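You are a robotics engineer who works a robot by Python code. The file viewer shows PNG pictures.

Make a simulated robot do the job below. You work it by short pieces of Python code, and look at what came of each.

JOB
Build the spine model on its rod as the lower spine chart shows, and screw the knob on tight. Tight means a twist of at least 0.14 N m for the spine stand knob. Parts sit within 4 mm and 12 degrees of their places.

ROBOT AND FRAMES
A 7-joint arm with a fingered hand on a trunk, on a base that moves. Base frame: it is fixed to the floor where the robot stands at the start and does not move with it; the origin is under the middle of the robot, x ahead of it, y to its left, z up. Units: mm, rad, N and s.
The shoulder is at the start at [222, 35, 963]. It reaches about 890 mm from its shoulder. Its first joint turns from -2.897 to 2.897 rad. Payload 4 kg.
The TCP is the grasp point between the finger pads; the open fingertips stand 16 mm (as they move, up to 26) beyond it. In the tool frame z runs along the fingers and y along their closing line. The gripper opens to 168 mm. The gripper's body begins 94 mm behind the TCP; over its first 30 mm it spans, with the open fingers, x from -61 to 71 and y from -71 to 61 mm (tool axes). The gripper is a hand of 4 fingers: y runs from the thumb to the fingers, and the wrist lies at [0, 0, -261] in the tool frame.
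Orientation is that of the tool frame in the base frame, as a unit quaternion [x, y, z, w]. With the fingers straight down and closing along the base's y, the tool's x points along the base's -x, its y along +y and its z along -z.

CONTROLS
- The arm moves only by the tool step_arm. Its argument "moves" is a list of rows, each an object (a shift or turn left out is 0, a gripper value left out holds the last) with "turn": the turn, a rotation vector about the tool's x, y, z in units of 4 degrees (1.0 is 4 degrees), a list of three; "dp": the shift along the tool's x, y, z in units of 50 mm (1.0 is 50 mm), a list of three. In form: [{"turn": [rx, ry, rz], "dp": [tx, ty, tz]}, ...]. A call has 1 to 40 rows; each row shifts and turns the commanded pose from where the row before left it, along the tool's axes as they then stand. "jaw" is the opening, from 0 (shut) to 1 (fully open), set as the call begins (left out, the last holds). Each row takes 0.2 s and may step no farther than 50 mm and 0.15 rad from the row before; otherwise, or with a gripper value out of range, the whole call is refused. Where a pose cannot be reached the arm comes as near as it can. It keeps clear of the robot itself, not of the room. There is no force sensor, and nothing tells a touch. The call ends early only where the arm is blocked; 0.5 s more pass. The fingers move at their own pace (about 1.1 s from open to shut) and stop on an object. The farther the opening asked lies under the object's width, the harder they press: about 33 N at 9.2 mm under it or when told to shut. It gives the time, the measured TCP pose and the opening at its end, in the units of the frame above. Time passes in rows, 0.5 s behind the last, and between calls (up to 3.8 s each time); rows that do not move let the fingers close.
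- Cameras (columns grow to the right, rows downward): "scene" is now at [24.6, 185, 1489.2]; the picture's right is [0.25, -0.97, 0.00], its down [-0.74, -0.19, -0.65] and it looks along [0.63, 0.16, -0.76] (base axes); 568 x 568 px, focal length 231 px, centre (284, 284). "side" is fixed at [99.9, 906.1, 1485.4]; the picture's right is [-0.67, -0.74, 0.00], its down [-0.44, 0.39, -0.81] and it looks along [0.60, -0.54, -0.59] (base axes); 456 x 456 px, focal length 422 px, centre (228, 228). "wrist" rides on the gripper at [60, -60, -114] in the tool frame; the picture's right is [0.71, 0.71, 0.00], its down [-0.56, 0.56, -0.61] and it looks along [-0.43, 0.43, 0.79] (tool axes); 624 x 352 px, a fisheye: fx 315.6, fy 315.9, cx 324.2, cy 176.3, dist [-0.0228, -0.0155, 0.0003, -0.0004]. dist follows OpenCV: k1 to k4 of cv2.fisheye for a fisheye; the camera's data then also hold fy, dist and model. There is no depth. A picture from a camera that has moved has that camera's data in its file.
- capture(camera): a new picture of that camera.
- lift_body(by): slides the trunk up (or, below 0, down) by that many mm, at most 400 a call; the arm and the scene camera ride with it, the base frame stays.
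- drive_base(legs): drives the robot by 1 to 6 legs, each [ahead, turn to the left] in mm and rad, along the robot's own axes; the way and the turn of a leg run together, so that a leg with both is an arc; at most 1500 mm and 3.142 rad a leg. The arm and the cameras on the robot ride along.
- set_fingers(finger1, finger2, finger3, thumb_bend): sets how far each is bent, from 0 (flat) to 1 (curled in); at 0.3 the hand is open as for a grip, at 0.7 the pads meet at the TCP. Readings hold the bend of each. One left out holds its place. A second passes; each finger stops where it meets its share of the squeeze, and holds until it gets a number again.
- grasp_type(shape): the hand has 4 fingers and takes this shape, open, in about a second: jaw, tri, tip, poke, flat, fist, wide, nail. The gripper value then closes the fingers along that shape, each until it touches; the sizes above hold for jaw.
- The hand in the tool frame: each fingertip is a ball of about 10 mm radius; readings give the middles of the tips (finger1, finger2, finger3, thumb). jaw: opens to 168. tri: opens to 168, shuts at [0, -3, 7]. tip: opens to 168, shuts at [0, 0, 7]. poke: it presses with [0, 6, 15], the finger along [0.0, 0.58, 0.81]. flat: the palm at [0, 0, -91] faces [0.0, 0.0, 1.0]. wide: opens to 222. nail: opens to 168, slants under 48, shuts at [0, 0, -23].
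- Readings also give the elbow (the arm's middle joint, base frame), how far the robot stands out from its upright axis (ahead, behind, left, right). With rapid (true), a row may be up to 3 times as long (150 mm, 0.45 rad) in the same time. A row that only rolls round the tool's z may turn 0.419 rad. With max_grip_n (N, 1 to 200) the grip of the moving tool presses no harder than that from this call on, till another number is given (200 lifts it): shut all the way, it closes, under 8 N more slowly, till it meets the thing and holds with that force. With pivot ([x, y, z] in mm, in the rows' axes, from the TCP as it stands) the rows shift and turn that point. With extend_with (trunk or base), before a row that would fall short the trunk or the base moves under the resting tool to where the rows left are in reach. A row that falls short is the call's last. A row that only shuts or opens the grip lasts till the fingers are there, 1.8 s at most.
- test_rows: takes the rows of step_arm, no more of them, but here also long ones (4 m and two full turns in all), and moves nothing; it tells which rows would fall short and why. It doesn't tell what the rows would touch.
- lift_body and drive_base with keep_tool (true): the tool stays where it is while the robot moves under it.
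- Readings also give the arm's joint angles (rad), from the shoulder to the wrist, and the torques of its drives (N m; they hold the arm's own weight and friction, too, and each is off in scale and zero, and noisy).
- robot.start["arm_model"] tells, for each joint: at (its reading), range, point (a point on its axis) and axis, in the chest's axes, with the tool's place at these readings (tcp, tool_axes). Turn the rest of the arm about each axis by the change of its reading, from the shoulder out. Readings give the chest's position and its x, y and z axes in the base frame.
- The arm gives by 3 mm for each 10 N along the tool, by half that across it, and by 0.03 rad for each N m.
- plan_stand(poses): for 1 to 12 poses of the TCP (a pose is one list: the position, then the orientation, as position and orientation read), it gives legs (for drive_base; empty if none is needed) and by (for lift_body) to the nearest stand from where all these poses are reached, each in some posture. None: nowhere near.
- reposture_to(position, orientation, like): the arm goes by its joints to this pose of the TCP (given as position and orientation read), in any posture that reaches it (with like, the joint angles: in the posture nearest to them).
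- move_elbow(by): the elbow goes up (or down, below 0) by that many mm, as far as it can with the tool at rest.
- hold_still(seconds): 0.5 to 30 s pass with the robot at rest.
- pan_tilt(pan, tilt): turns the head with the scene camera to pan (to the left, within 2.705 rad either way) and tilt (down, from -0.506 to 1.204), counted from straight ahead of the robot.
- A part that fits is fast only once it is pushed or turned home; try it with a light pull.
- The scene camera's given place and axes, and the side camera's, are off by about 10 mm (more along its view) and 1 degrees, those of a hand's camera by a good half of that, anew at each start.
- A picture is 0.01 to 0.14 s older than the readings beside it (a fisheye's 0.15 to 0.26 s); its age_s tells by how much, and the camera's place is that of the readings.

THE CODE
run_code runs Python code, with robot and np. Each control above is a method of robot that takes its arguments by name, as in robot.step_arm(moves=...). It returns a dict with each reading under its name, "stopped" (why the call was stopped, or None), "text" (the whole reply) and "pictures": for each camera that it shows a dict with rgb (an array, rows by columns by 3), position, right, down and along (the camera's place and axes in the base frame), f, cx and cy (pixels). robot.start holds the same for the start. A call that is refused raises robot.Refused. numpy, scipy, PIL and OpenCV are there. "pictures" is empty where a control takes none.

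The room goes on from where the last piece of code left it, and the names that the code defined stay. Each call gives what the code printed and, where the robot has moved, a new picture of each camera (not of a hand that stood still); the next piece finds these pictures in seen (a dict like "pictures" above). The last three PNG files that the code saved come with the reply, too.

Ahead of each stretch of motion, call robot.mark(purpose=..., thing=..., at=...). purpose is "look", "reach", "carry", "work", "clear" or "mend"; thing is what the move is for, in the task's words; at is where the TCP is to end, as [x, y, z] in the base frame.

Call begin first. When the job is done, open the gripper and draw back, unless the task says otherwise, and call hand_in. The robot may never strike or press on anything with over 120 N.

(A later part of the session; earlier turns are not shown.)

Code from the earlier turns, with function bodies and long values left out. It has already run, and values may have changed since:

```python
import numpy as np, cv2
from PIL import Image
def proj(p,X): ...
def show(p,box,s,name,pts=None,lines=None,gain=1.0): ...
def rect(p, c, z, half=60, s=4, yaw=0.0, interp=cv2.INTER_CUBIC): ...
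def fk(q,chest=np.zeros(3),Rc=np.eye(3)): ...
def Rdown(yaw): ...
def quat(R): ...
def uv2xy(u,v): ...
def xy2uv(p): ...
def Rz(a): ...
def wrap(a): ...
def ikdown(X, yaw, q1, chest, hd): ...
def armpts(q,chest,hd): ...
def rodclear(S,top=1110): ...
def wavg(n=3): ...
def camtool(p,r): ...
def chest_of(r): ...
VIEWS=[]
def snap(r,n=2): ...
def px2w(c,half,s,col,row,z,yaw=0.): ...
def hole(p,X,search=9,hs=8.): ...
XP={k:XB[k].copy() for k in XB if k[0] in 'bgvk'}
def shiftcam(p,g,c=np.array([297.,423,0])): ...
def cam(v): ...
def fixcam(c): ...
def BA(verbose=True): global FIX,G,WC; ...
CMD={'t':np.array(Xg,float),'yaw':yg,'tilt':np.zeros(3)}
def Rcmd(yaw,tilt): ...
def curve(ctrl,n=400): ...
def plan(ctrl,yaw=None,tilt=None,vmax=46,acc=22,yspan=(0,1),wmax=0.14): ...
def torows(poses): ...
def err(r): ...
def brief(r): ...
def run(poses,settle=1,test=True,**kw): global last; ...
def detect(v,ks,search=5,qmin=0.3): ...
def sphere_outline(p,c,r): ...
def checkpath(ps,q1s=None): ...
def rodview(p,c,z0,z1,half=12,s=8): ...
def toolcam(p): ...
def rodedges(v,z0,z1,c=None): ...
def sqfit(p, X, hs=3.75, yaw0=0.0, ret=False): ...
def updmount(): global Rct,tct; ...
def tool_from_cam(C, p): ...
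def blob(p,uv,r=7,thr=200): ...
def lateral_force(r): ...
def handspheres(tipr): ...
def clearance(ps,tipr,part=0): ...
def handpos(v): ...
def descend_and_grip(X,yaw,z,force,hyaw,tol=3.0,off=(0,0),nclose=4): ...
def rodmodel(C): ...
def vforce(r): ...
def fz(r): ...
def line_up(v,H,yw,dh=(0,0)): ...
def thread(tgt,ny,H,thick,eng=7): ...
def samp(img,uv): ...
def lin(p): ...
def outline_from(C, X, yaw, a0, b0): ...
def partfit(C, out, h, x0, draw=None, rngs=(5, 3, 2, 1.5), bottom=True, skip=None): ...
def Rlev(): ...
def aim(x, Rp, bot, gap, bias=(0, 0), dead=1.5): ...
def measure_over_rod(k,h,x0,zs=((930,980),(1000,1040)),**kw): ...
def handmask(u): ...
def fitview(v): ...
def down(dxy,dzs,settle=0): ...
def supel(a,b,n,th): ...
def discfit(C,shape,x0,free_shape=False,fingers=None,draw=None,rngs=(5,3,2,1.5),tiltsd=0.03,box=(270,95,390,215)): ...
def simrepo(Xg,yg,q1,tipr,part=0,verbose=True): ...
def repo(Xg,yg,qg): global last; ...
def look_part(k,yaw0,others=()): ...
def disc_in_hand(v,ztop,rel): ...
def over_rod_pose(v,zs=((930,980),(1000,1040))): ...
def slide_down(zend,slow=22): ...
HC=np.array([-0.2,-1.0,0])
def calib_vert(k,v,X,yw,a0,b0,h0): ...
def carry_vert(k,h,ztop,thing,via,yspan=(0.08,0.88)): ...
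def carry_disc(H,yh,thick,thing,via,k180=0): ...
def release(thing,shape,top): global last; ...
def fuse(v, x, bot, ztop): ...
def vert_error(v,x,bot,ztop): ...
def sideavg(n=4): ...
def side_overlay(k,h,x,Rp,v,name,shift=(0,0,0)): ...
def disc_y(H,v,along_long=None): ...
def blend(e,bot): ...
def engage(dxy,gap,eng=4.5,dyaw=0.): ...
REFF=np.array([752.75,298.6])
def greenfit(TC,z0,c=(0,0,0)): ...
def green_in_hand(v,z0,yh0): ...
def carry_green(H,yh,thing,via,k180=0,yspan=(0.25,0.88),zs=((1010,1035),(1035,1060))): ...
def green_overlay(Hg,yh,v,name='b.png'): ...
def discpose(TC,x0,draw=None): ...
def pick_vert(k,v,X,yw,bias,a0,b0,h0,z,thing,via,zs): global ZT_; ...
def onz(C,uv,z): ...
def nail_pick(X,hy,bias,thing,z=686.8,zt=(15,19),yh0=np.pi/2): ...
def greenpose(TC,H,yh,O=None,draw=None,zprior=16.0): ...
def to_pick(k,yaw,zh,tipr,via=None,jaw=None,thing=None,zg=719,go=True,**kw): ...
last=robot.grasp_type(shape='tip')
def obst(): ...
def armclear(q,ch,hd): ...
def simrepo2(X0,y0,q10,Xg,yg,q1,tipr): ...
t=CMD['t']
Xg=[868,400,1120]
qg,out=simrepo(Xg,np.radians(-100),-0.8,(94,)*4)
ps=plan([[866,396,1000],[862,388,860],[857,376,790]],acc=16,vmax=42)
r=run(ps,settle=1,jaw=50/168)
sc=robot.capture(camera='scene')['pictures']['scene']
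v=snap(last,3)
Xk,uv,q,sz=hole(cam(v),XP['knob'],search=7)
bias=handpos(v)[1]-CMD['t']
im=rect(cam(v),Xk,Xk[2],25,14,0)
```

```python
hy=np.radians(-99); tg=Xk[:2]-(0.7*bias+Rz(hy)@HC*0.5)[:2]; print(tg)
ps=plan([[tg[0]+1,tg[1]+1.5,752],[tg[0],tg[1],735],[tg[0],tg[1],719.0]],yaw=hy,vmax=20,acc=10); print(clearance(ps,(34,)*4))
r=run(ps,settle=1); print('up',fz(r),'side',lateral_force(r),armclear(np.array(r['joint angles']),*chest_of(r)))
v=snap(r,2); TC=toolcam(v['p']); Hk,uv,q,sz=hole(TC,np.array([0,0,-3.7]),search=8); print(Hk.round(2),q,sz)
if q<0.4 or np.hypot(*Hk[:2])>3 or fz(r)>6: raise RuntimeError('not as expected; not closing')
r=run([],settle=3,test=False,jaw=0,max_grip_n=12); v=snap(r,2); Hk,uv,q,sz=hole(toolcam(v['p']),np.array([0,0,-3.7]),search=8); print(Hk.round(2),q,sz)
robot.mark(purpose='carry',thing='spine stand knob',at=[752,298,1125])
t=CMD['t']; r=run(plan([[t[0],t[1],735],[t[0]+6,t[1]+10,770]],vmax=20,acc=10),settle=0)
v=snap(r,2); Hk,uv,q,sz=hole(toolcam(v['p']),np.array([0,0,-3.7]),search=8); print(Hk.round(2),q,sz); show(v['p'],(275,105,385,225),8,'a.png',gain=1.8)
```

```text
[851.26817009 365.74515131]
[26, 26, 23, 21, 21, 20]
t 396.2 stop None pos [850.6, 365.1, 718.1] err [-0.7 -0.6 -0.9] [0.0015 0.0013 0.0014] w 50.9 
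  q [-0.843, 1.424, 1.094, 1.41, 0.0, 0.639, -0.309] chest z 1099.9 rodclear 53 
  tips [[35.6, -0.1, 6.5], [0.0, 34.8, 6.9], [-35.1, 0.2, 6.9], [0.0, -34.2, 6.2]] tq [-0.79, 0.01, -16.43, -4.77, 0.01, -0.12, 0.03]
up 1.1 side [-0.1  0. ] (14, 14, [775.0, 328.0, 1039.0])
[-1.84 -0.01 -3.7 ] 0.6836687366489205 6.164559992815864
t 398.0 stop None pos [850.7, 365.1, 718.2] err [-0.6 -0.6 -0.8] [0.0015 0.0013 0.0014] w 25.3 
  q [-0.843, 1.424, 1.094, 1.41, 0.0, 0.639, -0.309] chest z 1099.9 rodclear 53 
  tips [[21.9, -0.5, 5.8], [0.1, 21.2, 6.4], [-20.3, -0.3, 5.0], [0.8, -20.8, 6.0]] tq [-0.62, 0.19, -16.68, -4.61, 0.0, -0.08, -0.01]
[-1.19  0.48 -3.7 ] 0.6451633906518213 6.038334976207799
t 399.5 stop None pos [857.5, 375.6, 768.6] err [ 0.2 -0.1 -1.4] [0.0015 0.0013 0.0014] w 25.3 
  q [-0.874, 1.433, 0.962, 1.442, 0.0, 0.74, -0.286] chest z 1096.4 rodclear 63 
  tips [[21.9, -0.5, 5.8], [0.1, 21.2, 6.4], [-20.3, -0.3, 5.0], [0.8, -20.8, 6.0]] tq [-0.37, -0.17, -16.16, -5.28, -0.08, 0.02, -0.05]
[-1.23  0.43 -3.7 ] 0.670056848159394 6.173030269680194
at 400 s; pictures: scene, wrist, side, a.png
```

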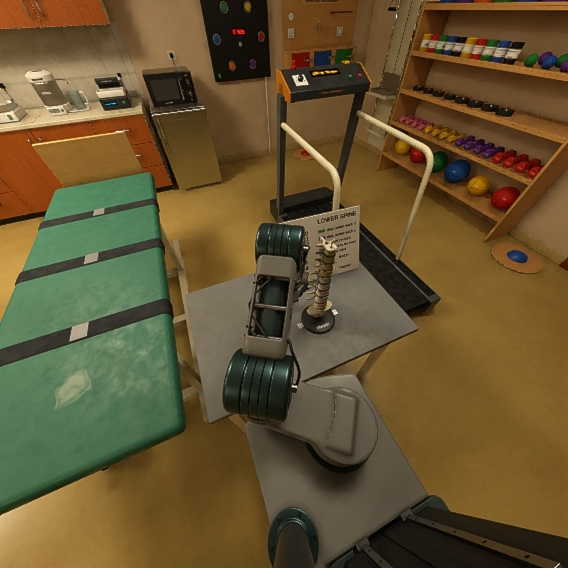

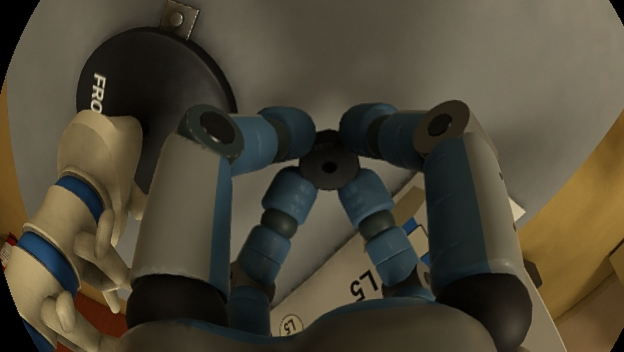

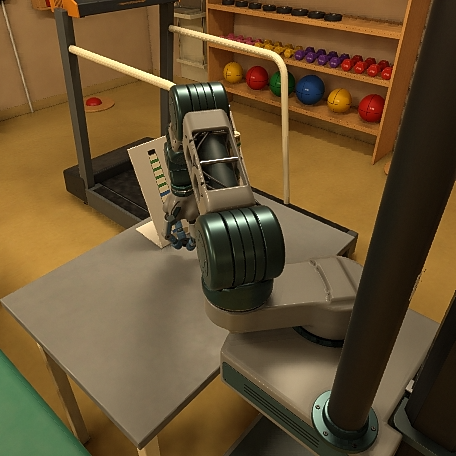

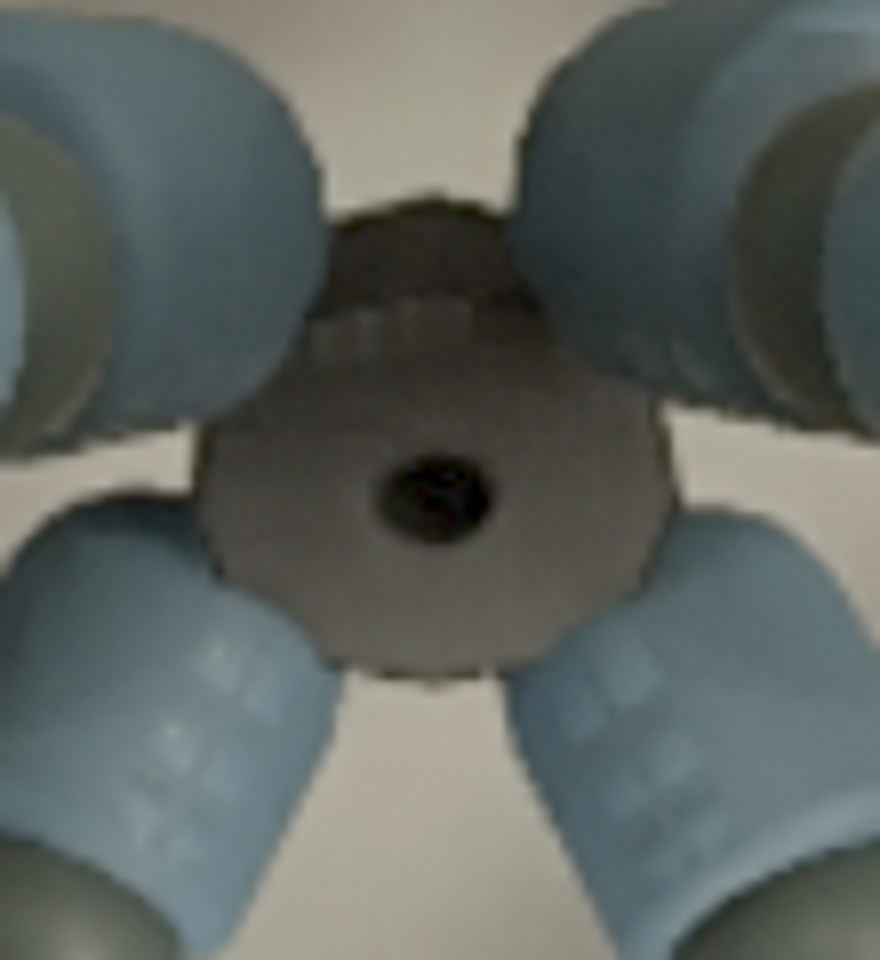

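```python
HK=np.array([-1.5,0.15,-3.2]); KH=14.0; ny=np.radians(30)
hov=np.r_[REFF,1107.2+34]-Rz(ny)@(HK-[0,0,KH]); print(hov)
ps=plan([[872,415,850],[876,440,1020],[850,410,1175],[775,322,1185],hov],yaw=ny,yspan=(0.1,0.92),acc=16)
c=clearance(ps,(24,)*4); print(len(ps),c); assert min(c)>18
r=run(ps,settle=2); print(r['text'])
v=snap(r,3); show(v['p'],(275,70,385,210),7,'a.png',gain=1.5)
```

```text
[ 754.12403811  299.22009619 1158.4       ]
23 [32, 35, 40, 50, 54, 55, 55, 55, 55, 64, 64, 64, 63, 63, 68, 76, 73, 67, 61, 50, 43, 38, 36]
t 405.0 stop None pos [753.1, 299.5, 1158.7] err [-1.   0.3  0.3] [ 0.001  -0.0039  0.0003] w 25.0 
  q [-0.171, 0.918, -0.082, 1.597, 0.04, 1.625, -2.765] chest z 1102.2 rodclear 188 
  tips [[21.9, -0.5, 5.8], [0.1, 21.2, 6.4], [-20.3, -0.3, 5.0], [0.8, -20.8, 6.0]] tq [-0.73, 0.05, -7.6, -6.57, 0.08, -0.16, -0.04]
time: 405.0
position: [753.1, 299.5, 1158.7]
orientation: [-0.259, 0.966, 0.0, 0.002]
grip_width: 25.0
shape: jaw
bend: [0.64, 0.64, 0.65, 0.64]
fingertips: [[21.9, -0.5, 5.8], [0.1, 21.2, 6.4], [-20.3, -0.3, 5.0], [0.8, -20.8, 6.0]]
joint angles: [-0.171, 0.918, -0.082, 1.597, 0.04, 1.625, -2.765]
joint torques: [-0.73, 0.05, -7.6, -6.57, 0.08, -0.16, -0.04]
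elbow: [526.8, 468.7, 1366.3]
joints allow a turn about the tool's z of: [5.934, -0.349]
trunk travel left (down, up): [-587.0, 3.0]
robot x, y, heading: [297.1, 422.8, 0.118]
stands out: [509.0, 258.0, 267.0, 284.0]
chest position: [295.7, 422.9, 1102.2]
chest axes: [[0.993, 0.1184, 0.0], [-0.1184, 0.993, -0.0001], [0.0, 0.0001, 1.0]]
head pan, tilt: [-0.38, 0.899]
at 405 s; pictures: scene, wrist, side, a.png
```

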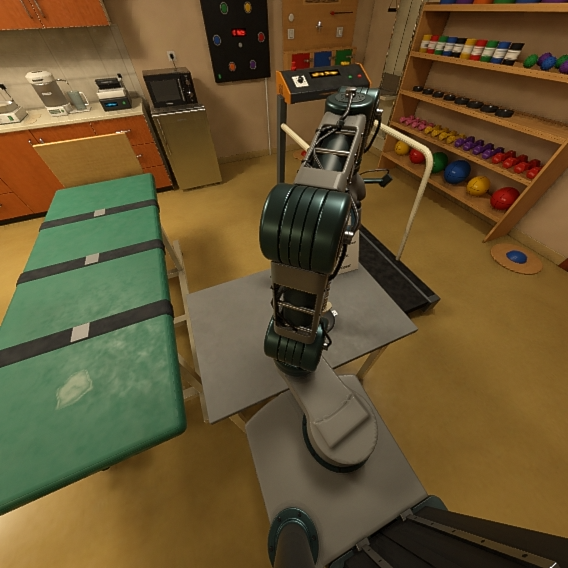

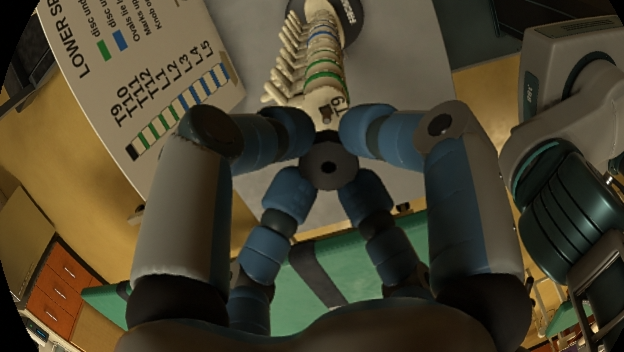

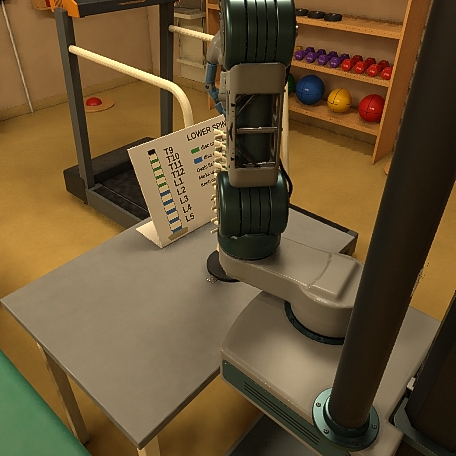

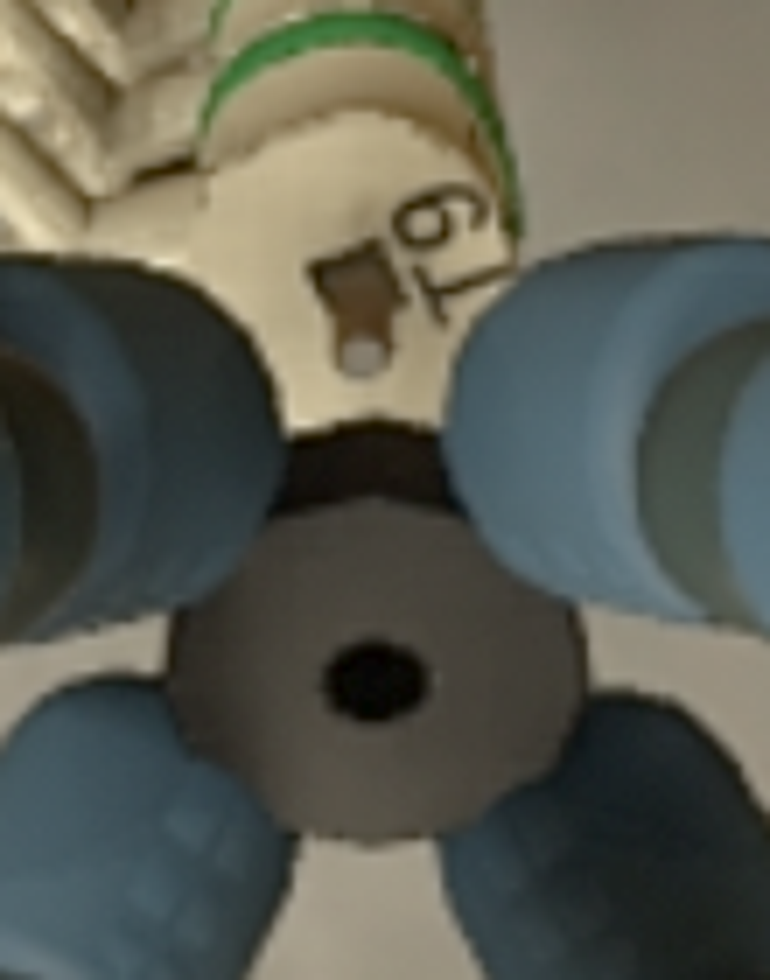

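```python
TC=toolcam(v['p'])
for z in (-50,-51.3,-52.6): print('stud',onz(TC,(326.2,120.4),z).round(2))
for z in (-2.5,-3.2,-4): 
    Hk,uv,q,sz=hole(TC,np.array([-1.5,0,z]),search=6); print('knob',Hk.round(2),round(sz,2))
Rw,tw=handpos(v); print('hand-cmd',(tw-CMD['t']).round(2),'tip by camera pose',(Rw.T@(XP['tip']-tw)).round(2))
im=rect(TC,np.array([-1.5,0,0]),-3.2,20,16,0); Image.fromarray((255*(im/255.)**0.55).astype(np.uint8)).save('a.png')
print('near bottom corner',onz(TC,(275+378/7-.5,70+420/7-.5),-17.2).round(2),'near top corner',onz(TC,(275+378/7-.5,70+497/7-.5),-3.2).round(2),'far top corner',onz(TC,(275+372/7-.5,70+846/7-.5),-3.2).round(2))
```

```text
stud [ -0.94  -0.48 -50.  ]
stud [ -0.47   0.01 -51.3 ]
stud [  0.01   0.51 -52.6 ]
knob [-1.38 -0.38 -2.5 ] 6.24
knob [-1.02 -0.01 -3.2 ] 6.27
knob [-0.62  0.42 -4.  ] 6.31
hand-cmd [-1.4  -0.54 -0.61] tip by camera pose [ -1.29  -0.15 -50.56]
near bottom corner [-10.15  -8.58 -17.2 ] near top corner [-11.55 -10.34  -3.2 ] far top corner [ 9.44 10.11 -3.2 ]
at 405 s; pictures: a.png
```

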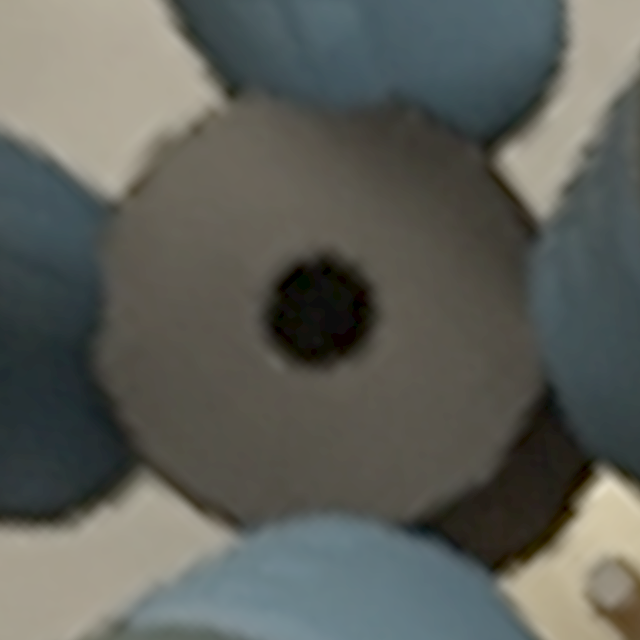

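```python
t=CMD['t'].copy(); tg=t[:2]+[0.25,0.2]
ps=plan([[tg[0],tg[1],1129]],vmax=12,acc=7)+[(np.array([tg[0],tg[1],z]),CMD['yaw'],CMD['tilt']) for z in (1127,1125,1123.3,1121.7)]
r=run(ps,settle=1); print('up',fz(r),'side',lateral_force(r))
v=snap(r,2); TC=toolcam(v['p']); print(hole(TC,np.array([-1.5,0,-3.2]),search=6)[0].round(2)); show(v['p'],(275,80,385,210),7,'a.png',gain=1.7)
```

```text
t 407.6 stop None pos [754.9, 299.8, 1121.4] err [ 0.5  0.4 -0.3] [ 0.001  -0.0039  0.0003] w 25.0 
  q [-0.147, 0.904, -0.11, 1.756, -0.031, 1.494, -2.702] chest z 1103.4 rodclear 152 
  tips [[21.9, -0.5, 5.8], [0.1, 21.2, 6.4], [-20.3, -0.3, 5.0], [0.8, -20.8, 6.0]] tq [-0.88, -0.07, -7.56, -6.56, 0.04, -0.13, -0.02]
up -0.3 side [-0.1  0.1]
[-1.05 -0.02 -3.2 ]
at 408 s; pictures: scene, wrist, side, a.png
```

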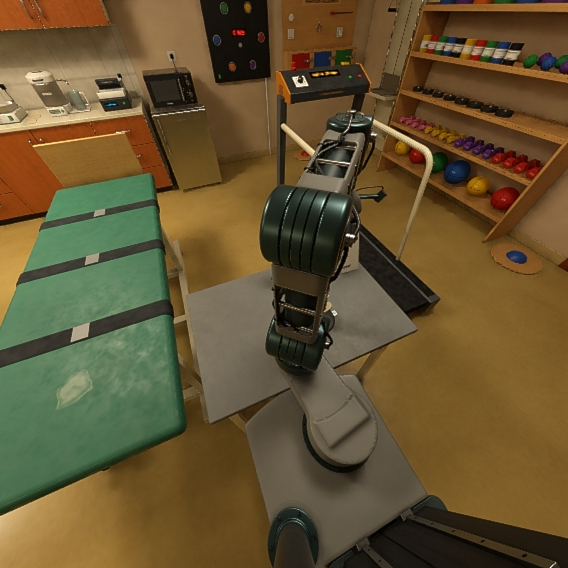

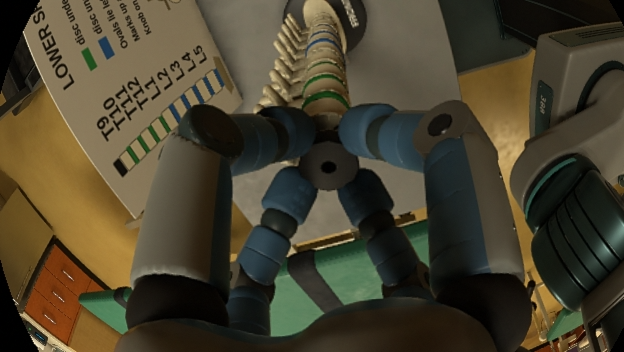

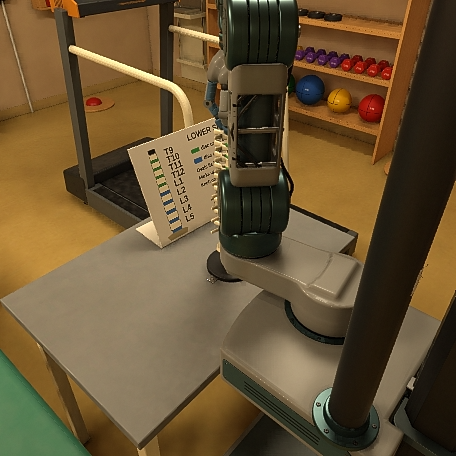

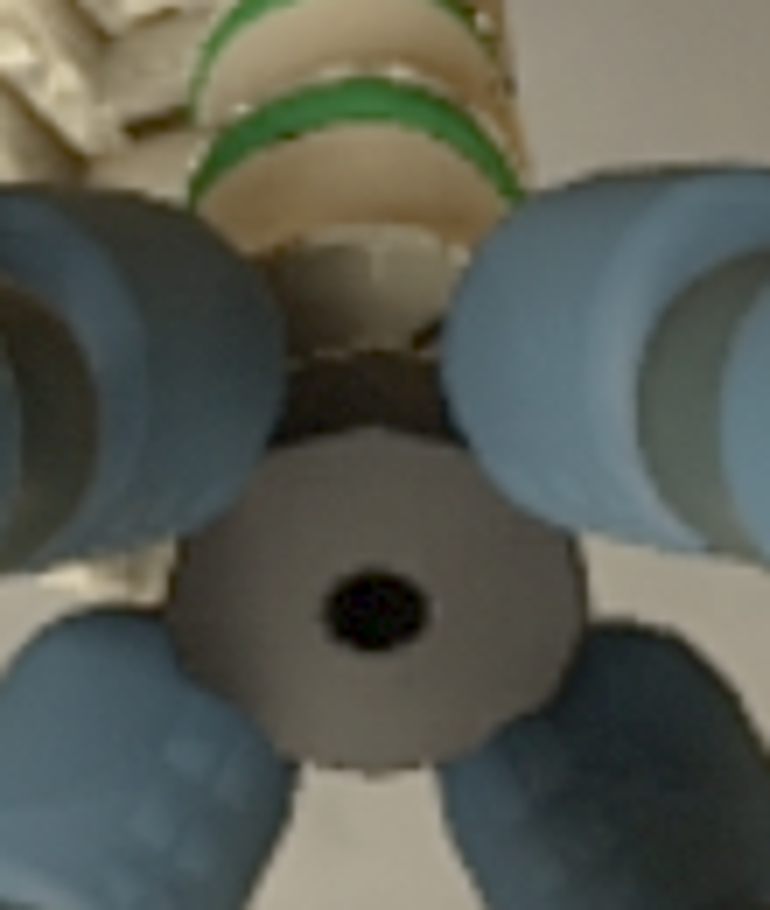

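```python
r=down((0,0),[1.3,2.6,3.8],settle=1)
v=snap(r,2); TC=toolcam(v['p']); print(hole(TC,np.array([-1.5,0,-3.2]),search=6)[0].round(2)); show(v['p'],(275,80,385,210),7,'a.png',gain=1.7)
```

```text
t 408.9 stop None pos [753.4, 299.7, 1118.4] err [-1.   0.3  0.5] [ 0.001  -0.0039  0.0003] w 25.2 
  q [-0.147, 0.906, -0.108, 1.765, -0.026, 1.484, -2.707] chest z 1103.4 rodclear 149 
  tips [[21.9, -0.5, 5.8], [0.1, 21.2, 6.4], [-20.3, -0.3, 5.0], [0.8, -20.8, 6.0]] tq [-0.75, 0.1, -6.65, -5.66, -0.04, -0.01, -0.01]
side [ 0.1 -0.4] up 2.8
[-0.73  0.12 -3.2 ]
at 409 s; pictures: scene, wrist, side, a.png
```

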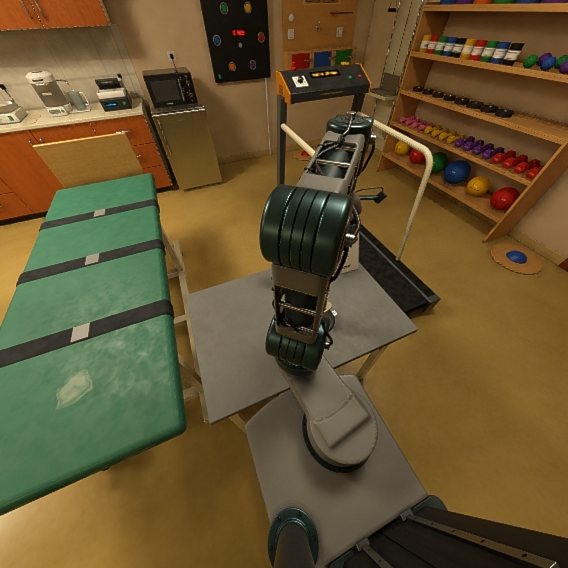

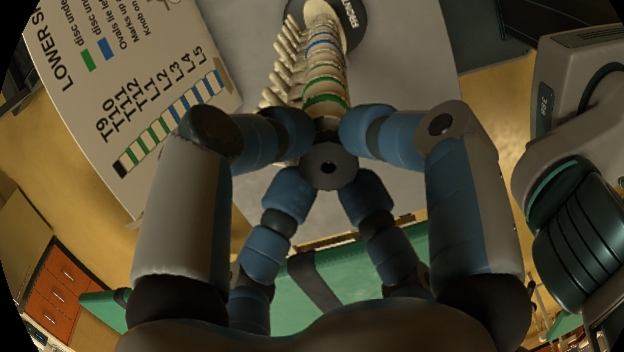

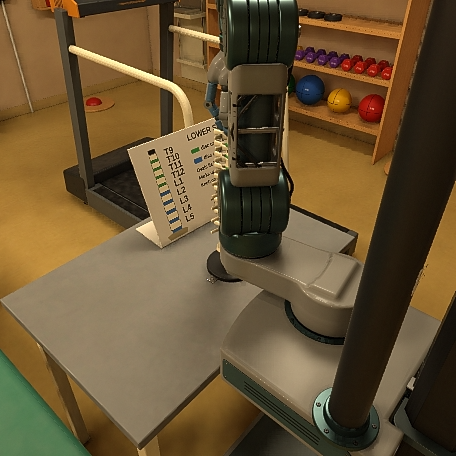

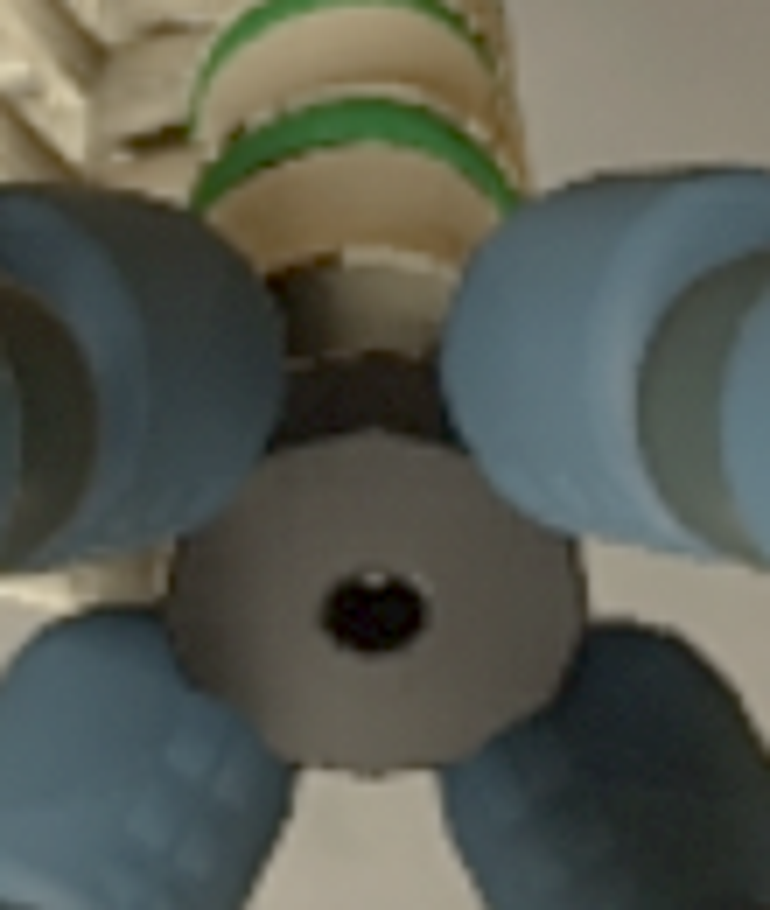

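```python
def roll(angs,dz=0.,pre=True,settle=0,**kw):
    # clockwise seen from above for positive angles; the feed is a row of its own
    ps=[]; t=CMD['t'].copy(); y=CMD['yaw']
    for a in angs:
        if isinstance(a,tuple): t=t+[a[1],a[2],-a[0]] if len(a)==3 else t-[0,0,a[0]]; y-=0.1*np.sign(kw.get('sgn',1)) 
        else: y-=a
        ps.append((t.copy(),y,CMD['tilt']))
    kw.pop('sgn',None)
    r=run(ps,settle=settle,**kw); print('up',fz(r),'side',lateral_force(r),'J7',r['joint torques'][6],r["joints allow a turn about the tool's z of"] if "joints allow a turn about the tool's z of" in r else '')
    return r
def knobview(name='a.png'):
    v=snap(last,2); TC=toolcam(v['p']); print('hole',hole(TC,np.array([-1,0,-3.2]),search=6)[0].round(2)); show(v['p'],(275,80,385,210),7,name,gain=1.7); return v
robot.mark(purpose='work',thing='spine stand knob',at=[753,299,1111])
r=roll([(0.6,-0.4,-0.2),0.2,0.3,0.35,0.35,0.35,0.35,0.35,0.35,0.3,0.14]); v=knobview()
```

```text
t 411.7 stop None pos [752.0, 299.1, 1118.3] err [-2.  -0.1  1. ] [ 0.0009  0.0044 -0.0013] w 25.4 
  q [-0.339, 1.134, -0.005, 1.656, 0.037, 1.494, 0.333] chest z 1103.4 rodclear 149 
  tips [[21.9, -0.5, 5.8], [0.1, 21.2, 6.4], [-20.3, -0.3, 5.0], [0.8, -20.8, 6.0]] tq [-1.75, -0.59, -7.72, -5.66, -0.32, -0.39, 0.05]
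up 3.1 side [-2.9 -1.6] J7 0.05 [3.84, -3.491]
hole [-0.41  0.34 -3.2 ]
at 412 s; pictures: scene, wrist, side, a.png
```

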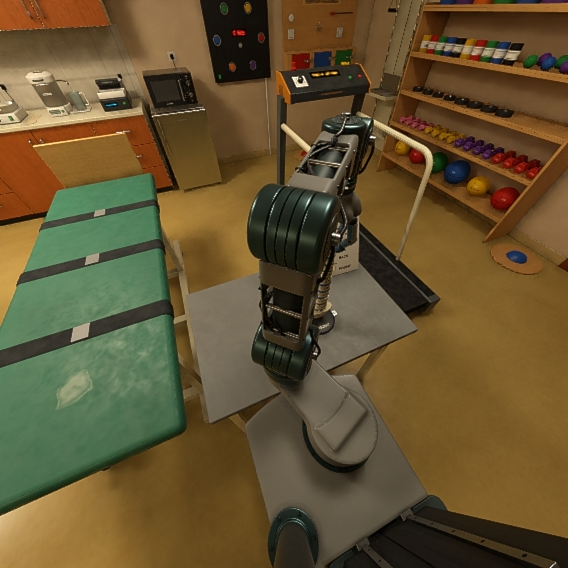

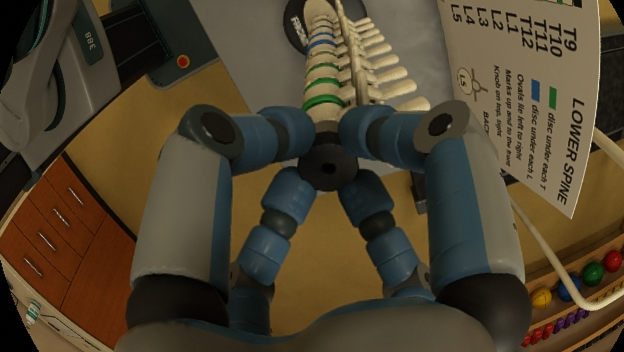

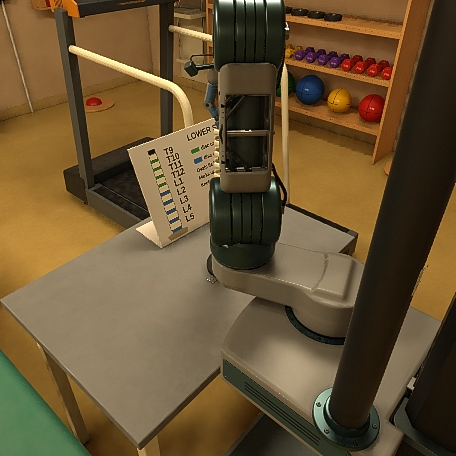

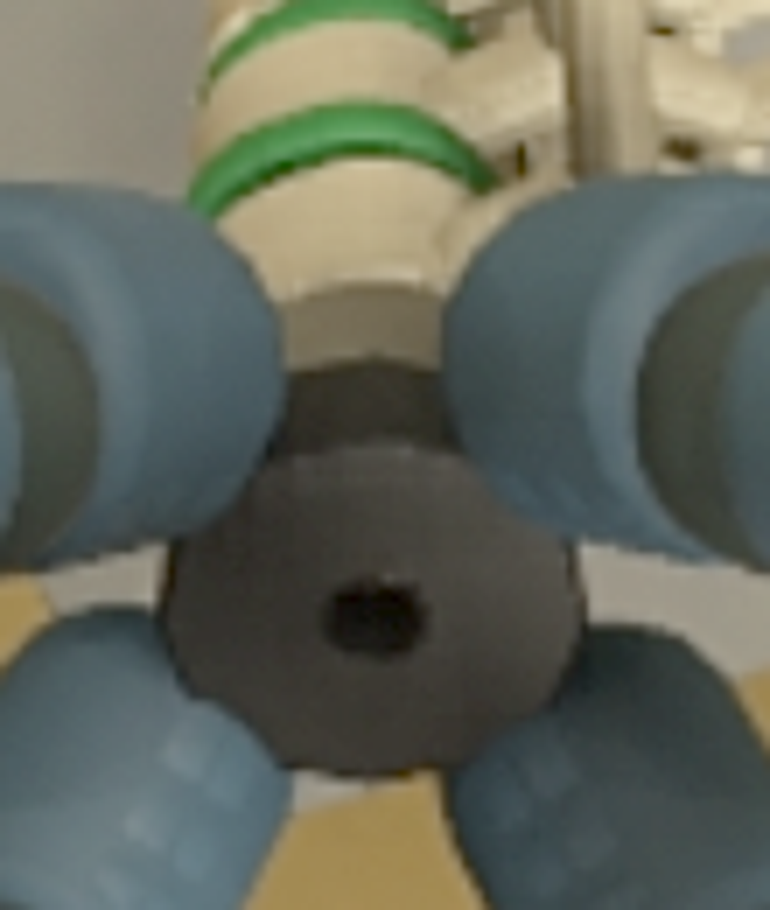

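```python
r=roll([(0.4,-0.7,-0.4),0.3,0.4,0.4,0.4,0.4,0.35,0.2]); v=knobview()
```

```text
t 413.8 stop None pos [753.7, 299.5, 1117.0] err [0.4 0.7 0.1] [ 0.0011 -0.0017  0.0004] w 25.3 
  q [-0.443, 1.271, 0.058, 1.585, -0.024, 1.501, 2.911] chest z 1103.3 rodclear 148 
  tips [[21.9, -0.5, 5.8], [0.1, 21.2, 6.4], [-20.3, -0.3, 5.0], [0.8, -20.8, 6.0]] tq [-1.12, 0.36, -9.15, -5.82, 0.14, -0.03, -0.02]
up 1.0 side [0.7 0.3] J7 -0.02 [1.222, -5.934]
hole [-0.49  0.23 -3.2 ]
at 414 s; pictures: scene, wrist, side, a.png
```

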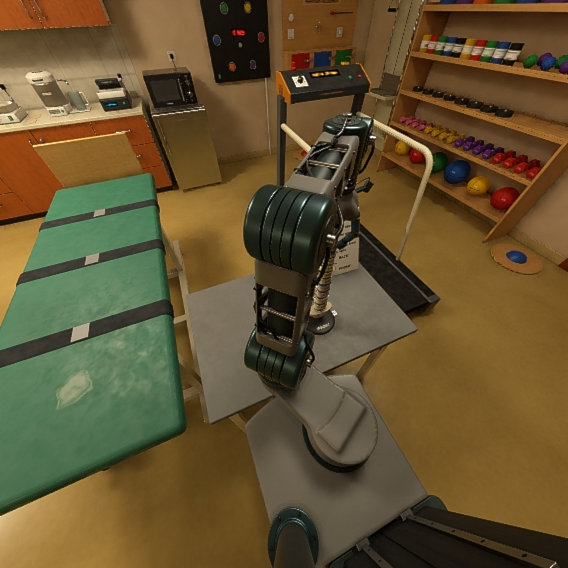

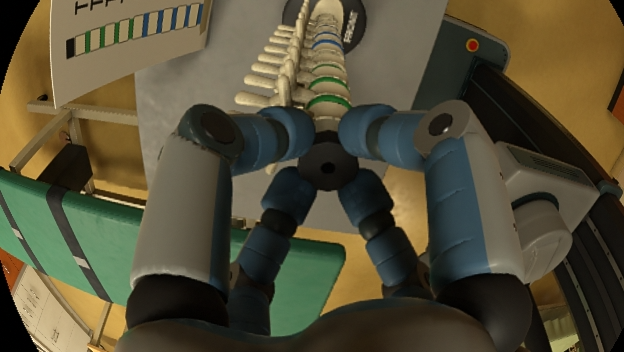

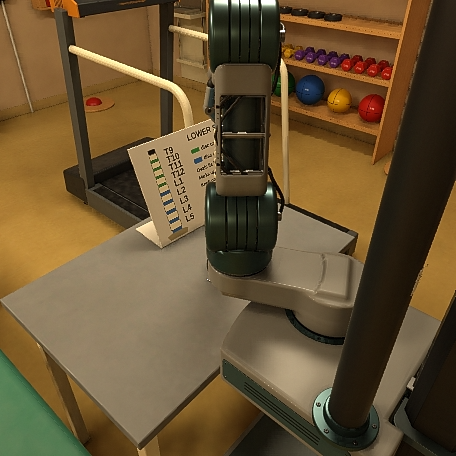

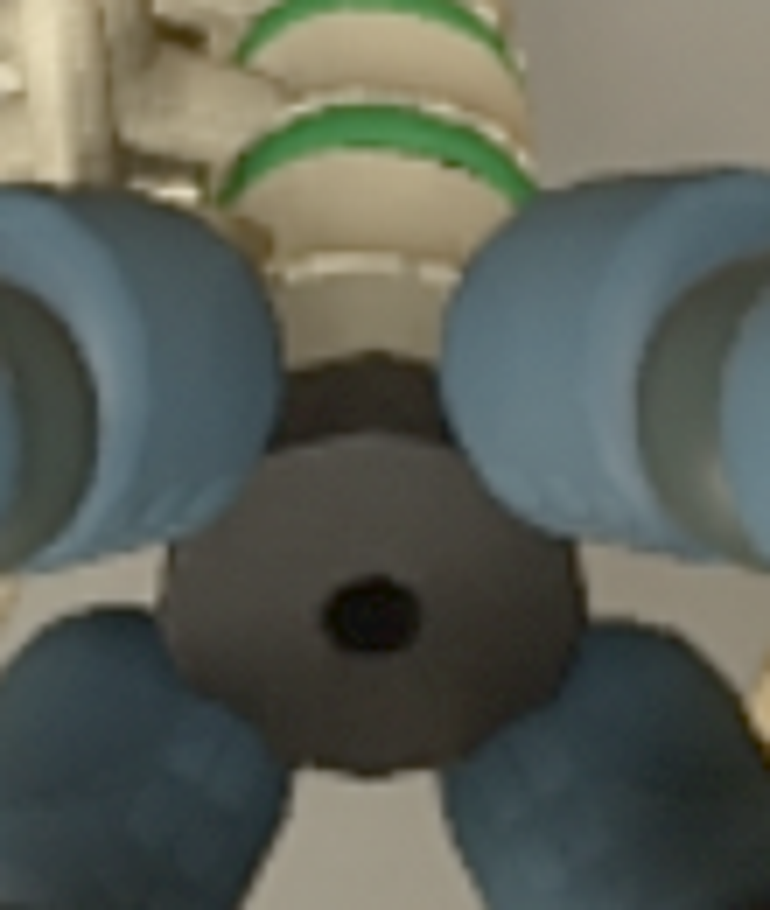

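```python
def windback(total=5.76,lift=0.,opening=40):
    n=int(np.ceil((total-0.5)/0.41)); a=[0.25]+[(total-0.5)/n]*n+[0.25]
    t=CMD['t'].copy(); y=CMD['yaw']; ps=[(t.copy(),y,CMD['tilt'])]
    if lift: t=t+[0,0,lift]; ps.append((t.copy(),y,CMD['tilt']))
    for d in a: y+=d; ps.append((t.copy(),y,CMD['tilt']))
    return run(ps,settle=0,jaw=opening/168)
def stroke(total,force,feed,drop=0.,dxy=(0,0),nfeed=2):
    t=CMD['t'].copy(); y=CMD['yaw']; tl=CMD['tilt']
    if drop or np.any(dxy): run([(t+[dxy[0],dxy[1],-drop],y,tl)],settle=0,test=False); t=CMD['t'].copy()
    ps=[(t.copy(),y,tl)]*2; seg=total/nfeed
    for k in range(nfeed):
        t=t-[0,0,feed/nfeed]; y-=0.14; ps.append((t.copy(),y,tl)); n=int(np.ceil((seg-0.14)/0.41))
        for i in range(n): y-=(seg-0.14)/n; ps.append((t.copy(),y,tl))
    r=run(ps,settle=0,jaw=0,max_grip_n=force); print('up',fz(r),'side',lateral_force(r),'J7',r['joint torques'][6]); return r
r=windback(); v=knobview('b.png')
r=stroke(5.76,8,1.5); v=knobview()
```

```text
t 418.2 stop None pos [752.9, 298.6, 1117.1] err [-0.4 -0.2  0.2] [0.0019 0.0006 0.0031] w 40.3 
  q [-0.159, 0.918, -0.105, 1.765, -0.014, 1.482, -2.796] chest z 1103.5 rodclear 148 
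  tips [[30.0, -0.3, 6.5], [0.0, 29.6, 7.1], [-29.0, 0.5, 7.2], [-0.1, -30.0, 8.1]] tq [-1.02, 0.56, -7.84, -6.22, 0.09, -0.23, 0.03]
hole [ 1.   -0.35 -3.2 ]
t 422.7 stop None pos [753.9, 298.0, 1114.5] err [ 0.6 -0.8 -0.9] [ 0.      0.     -0.0068] w 25.3 
  q [-0.471, 1.299, 0.072, 1.576, 0.003, 1.494, 2.89] chest z 1103.4 rodclear 146 
  tips [[20.9, -0.6, 6.9], [-0.6, 21.9, 6.5], [-21.8, 0.0, 6.6], [0.3, -21.7, 5.9]] tq [-1.1, 0.5, -9.9, -6.47, -0.02, -0.27, 0.03]
up -0.7 side [-0.6  0.2] J7 0.03
hole [ 1.39  0.3  -3.2 ]
at 423 s; pictures: scene, wrist, side, b.png, a.png
```

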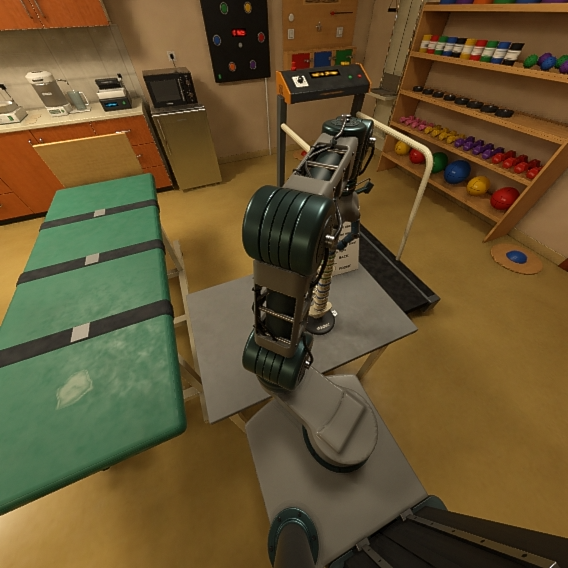

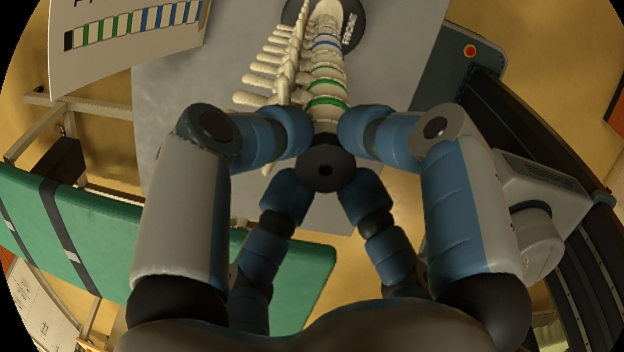

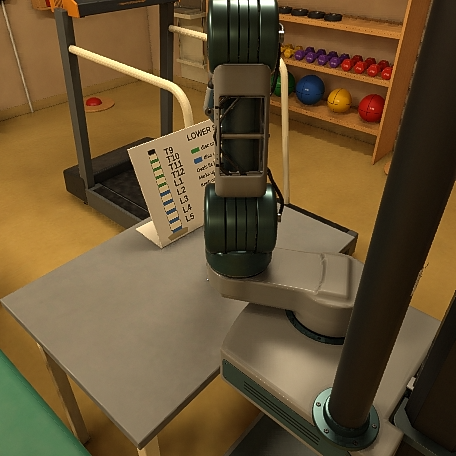

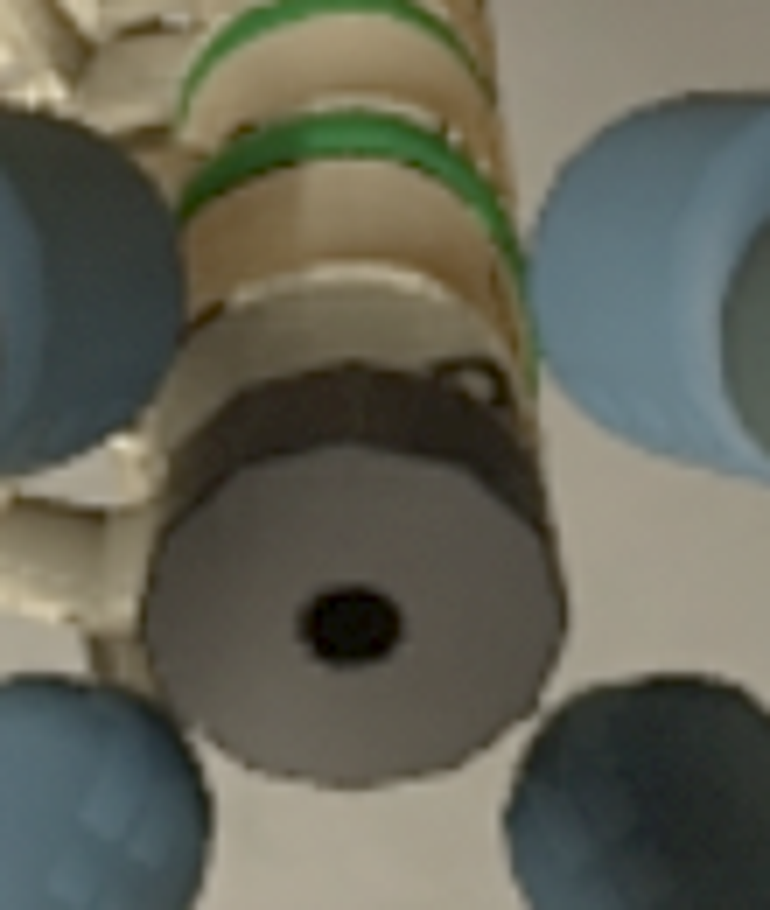

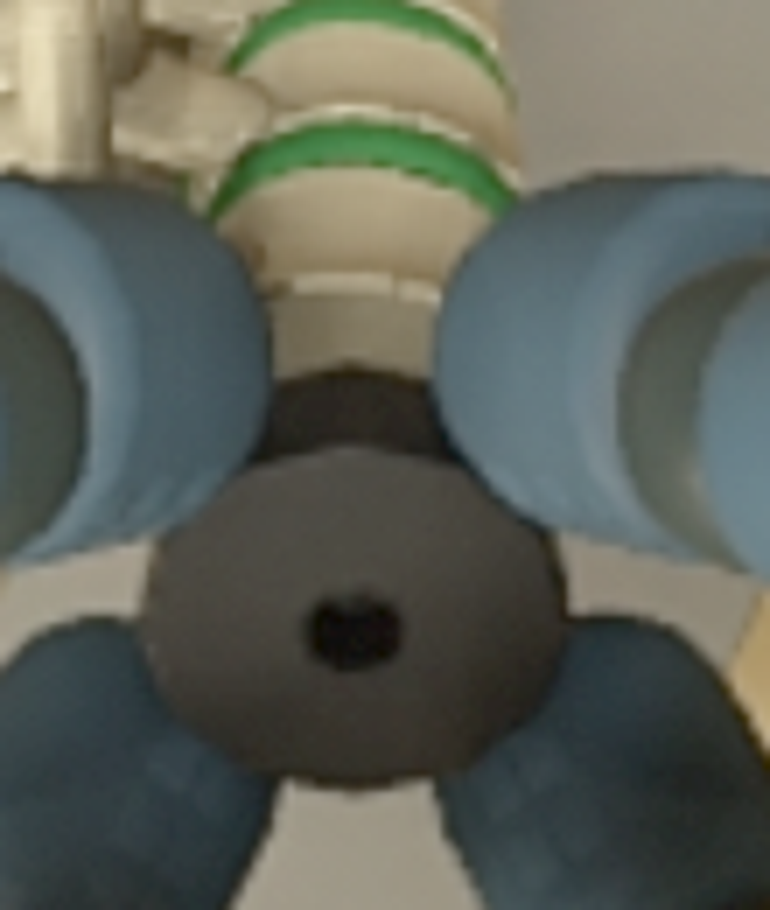

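```python
ims=[]
for vv in VIEWS[-6:]:
    print(vv['r']['time'],vv['r']['position'],vv['r']['joint angles'][6])
    ims.append(np.array(show(vv['p'],(313,156,341,184),9,None,gain=2.6)))
Image.fromarray(np.vstack([np.hstack(ims[:3]),np.hstack(ims[3:])])).save('a.png')
def profile(vv):
    TC=toolcam(vv['p']); H=hole(TC,np.array([0,0,-3.2]),search=6)[0]; u=proj(TC,H)[0]
    ys=np.arange(60,200,0.1); I=lin(vv['p'])**0.5; xs=u[0]+np.arange(-2,2.1,0.5)
    Q=np.stack(np.meshgrid(xs,ys),-1); pr=np.stack([samp(I[...,c],Q) for c in range(3)],-1).mean(1); g=np.linalg.norm(np.gradient(pr,axis=0),axis=1); g=cv2.GaussianBlur(g[None],(0,0),4)[0]
    pk=[i for i in range(1,len(g)-1) if g[i]>g[i-1] and g[i]>=g[i+1] and g[i]>0.0022]; return u.round(1),[round(ys[i],1) for i in pk]
for vv in VIEWS[-6:]: print(profile(vv))
```

```text
407.6 [754.9, 299.8, 1121.4] -2.702
408.9 [753.4, 299.7, 1118.4] -2.707
411.7 [752.0, 299.1, 1118.3] 0.333
413.8 [753.7, 299.5, 1117.0] 2.911
418.2 [752.9, 298.6, 1117.1] -2.796
422.7 [753.9, 298.0, 1114.5] 2.89
(array([328.2, 167. ]), [np.float64(61.2), np.float64(62.7), np.float64(65.8), np.float64(69.4), np.float64(72.1), np.float64(73.9), np.float64(77.4), np.float64(84.1), np.float64(86.5), np.float64(90.5), np.float64(93.8), np.float64(96.8), np.float64(99.4), np.float64(103.6), np.float64(108.5), np.float64(111.5), np.float64(115.5), np.float64(120.5), np.float64(122.3), np.float64(125.1), np.float64(129.5), np.float64(140.5), np.float64(161.5), np.float64(165.3), np.float64(166.8), np.float64(172.5), np.float64(190.9)])
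(array([327.9, 167.5]), [np.float64(60.5), np.float64(63.1), np.float64(65.3), np.float64(70.3), np.float64(72.3), np.float64(73.6), np.float64(76.4), np.float64(79.9), np.float64(85.7), np.float64(89.3), np.float64(91.4), np.float64(93.3), np.float64(99.6), np.float64(102.8), np.float64(112.0), np.float64(114.6), np.float64(117.3), np.float64(124.3), np.float64(129.5), np.float64(138.6), np.float64(140.8), np.float64(160.1), np.float64(163.3), np.float64(165.6), np.float64(167.4), np.float64(168.8), np.float64(172.6), np.float64(191.0)])
(array([327.8, 168.2]), [np.float64(61.9), np.float64(66.1), np.float64(73.3), np.float64(77.0), np.float64(80.5), np.float64(82.5), np.float64(94.3), np.float64(96.2), np.float64(99.8), np.float64(102.1), np.float64(115.3), np.float64(119.7), np.float64(130.7), np.float64(143.2), np.float64(149.0), np.float64(163.5), np.float64(168.3), np.float64(172.9), np.float64(191.0)])
(array([327.7, 168. ]), [np.float64(60.5), np.float64(63.5), np.float64(65.5), np.float64(70.6), np.float64(72.8), np.float64(76.5), np.float64(81.2), np.float64(90.2), np.float64(94.5), np.float64(100.8), np.float64(109.4), np.float64(114.3), np.float64(115.7), np.float64(118.5), np.float64(129.5), np.float64(141.4), np.float64(143.6), np.float64(161.8), np.float64(164.5), np.float64(166.6), np.float64(172.6), np.float64(190.9)])
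(array([324.7, 169.1]), [np.float64(61.4), np.float64(63.9), np.float64(66.4), np.float64(71.4), np.float64(73.3), np.float64(75.6), np.float64(77.6), np.float64(81.3), np.float64(89.3), np.float64(91.2), np.float64(92.9), np.float64(95.0), np.float64(98.1), np.float64(100.6), np.float64(102.3), np.float64(108.1), np.float64(115.2), np.float64(117.0), np.float64(119.7), np.float64(122.4), np.float64(123.8), np.float64(130.9), np.float64(143.2), np.float64(163.9), np.float64(168.5), np.float64(170.1), np.float64(172.1), np.float64(173.9), np.float64(192.5)])
(array([325.1, 170.3]), [np.float64(61.5), np.float64(65.1), np.float64(67.0), np.float64(74.4), np.float64(76.4), np.float64(77.9), np.float64(82.5), np.float64(92.3), np.float64(94.4), np.float64(95.9), np.float64(98.9), np.float64(103.5), np.float64(116.4), np.float64(118.5), np.float64(121.3), np.float64(132.1), np.float64(143.2), np.float64(164.5), np.float64(167.1), np.float64(173.8), np.float64(175.5), np.float64(190.4), np.float64(192.5)])
at 423 s; pictures: a.png
```

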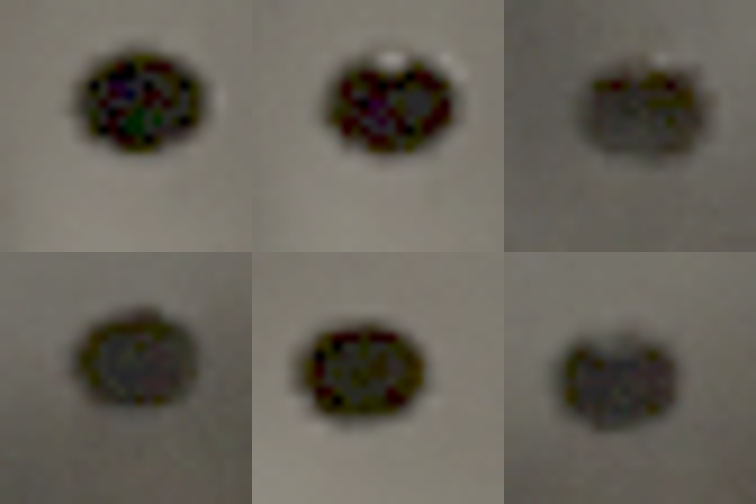

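```python
for k in range(2):
    r=windback(lift=0.6 if k==0 else 0); v=knobview('b.png'); print(profile(v)[0],[float(a) for a in profile(v)[1] if a>90 and (a<146 or a>188)])
    r=stroke(5.76,8,1.0)
    if r['joint torques'][6]>0.1 or abs(fz(r))>7: break
v=knobview()
```

```text
t 427.2 stop None pos [753.3, 300.1, 1115.0] err [ 0.   1.3 -1. ] [0.0019 0.0006 0.0012] w 39.2 
  q [-0.164, 0.929, -0.105, 1.772, -0.03, 1.477, -2.784] chest z 1103.0 rodclear 146 
  tips [[28.6, -0.6, 7.0], [-0.4, 28.3, 6.8], [-29.5, 0.6, 7.5], [0.3, -28.8, 7.3]] tq [-0.35, 0.64, -7.6, -6.36, -0.07, -0.27, 0.03]
hole [ 0.22  0.11 -3.2 ]
[326.5 168.7] [90.5, 92.8, 94.7, 98.1, 102.3, 115.2, 117.0, 119.7, 130.6, 142.1, 143.0, 192.4]
t 432.5 stop None pos [754.0, 298.4, 1114.9] err [ 0.7 -0.4 -0.1] [ 0.0011 -0.0017 -0.0023] w 23.3 
  q [-0.508, 1.349, 0.094, 1.55, -0.035, 1.497, 2.909] chest z 1102.7 rodclear 145 
  tips [[21.9, -0.1, 6.5], [-0.5, 22.0, 6.9], [-22.1, 0.5, 5.5], [-0.4, -21.2, 7.2]] tq [-0.5, -0.31, -11.69, -8.34, 0.03, -0.37, -0.04]
up -5.1 side [-0.8  0.6] J7 -0.04
t 437.1 stop None pos [752.8, 300.0, 1114.7] err [-0.5  1.2 -0.3] [ 0.      0.     -0.0051] w 39.5 
  q [-0.199, 0.967, -0.086, 1.752, 0.005, 1.475, -2.813] chest z 1103.0 rodclear 146 
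  tips [[30.6, -0.4, 7.3], [0.0, 29.7, 7.0], [-29.4, 0.3, 7.2], [0.9, -30.6, 6.2]] tq [-0.88, 0.34, -7.5, -6.71, -0.08, -0.16, 0.03]
hole [ 0.7 -0.7 -3.2]
[324.6 168.3] [91.3, 95.7, 98.0, 102.3, 115.2, 118.3, 120.2, 130.6, 142.0, 191.4]
t 441.7 stop None pos [753.2, 298.5, 1114.2] err [-0.1 -0.3  0.2] [-0.0006 -0.0028  0.0021] w 23.0 
  q [-0.457, 1.286, 0.063, 1.59, -0.016, 1.485, 2.899] chest z 1103.0 rodclear 145 
  tips [[22.3, 0.2, 6.5], [0.2, 22.7, 7.3], [-20.8, 0.4, 6.3], [-0.3, -21.5, 7.4]] tq [-0.13, 0.6, -9.66, -5.9, 0.54, 0.14, 0.35]
up -0.3 side [3.2 2.3] J7 0.35
hole [ 1.13  1.78 -3.2 ]
at 442 s; pictures: scene, wrist, side, b.png, a.png
```

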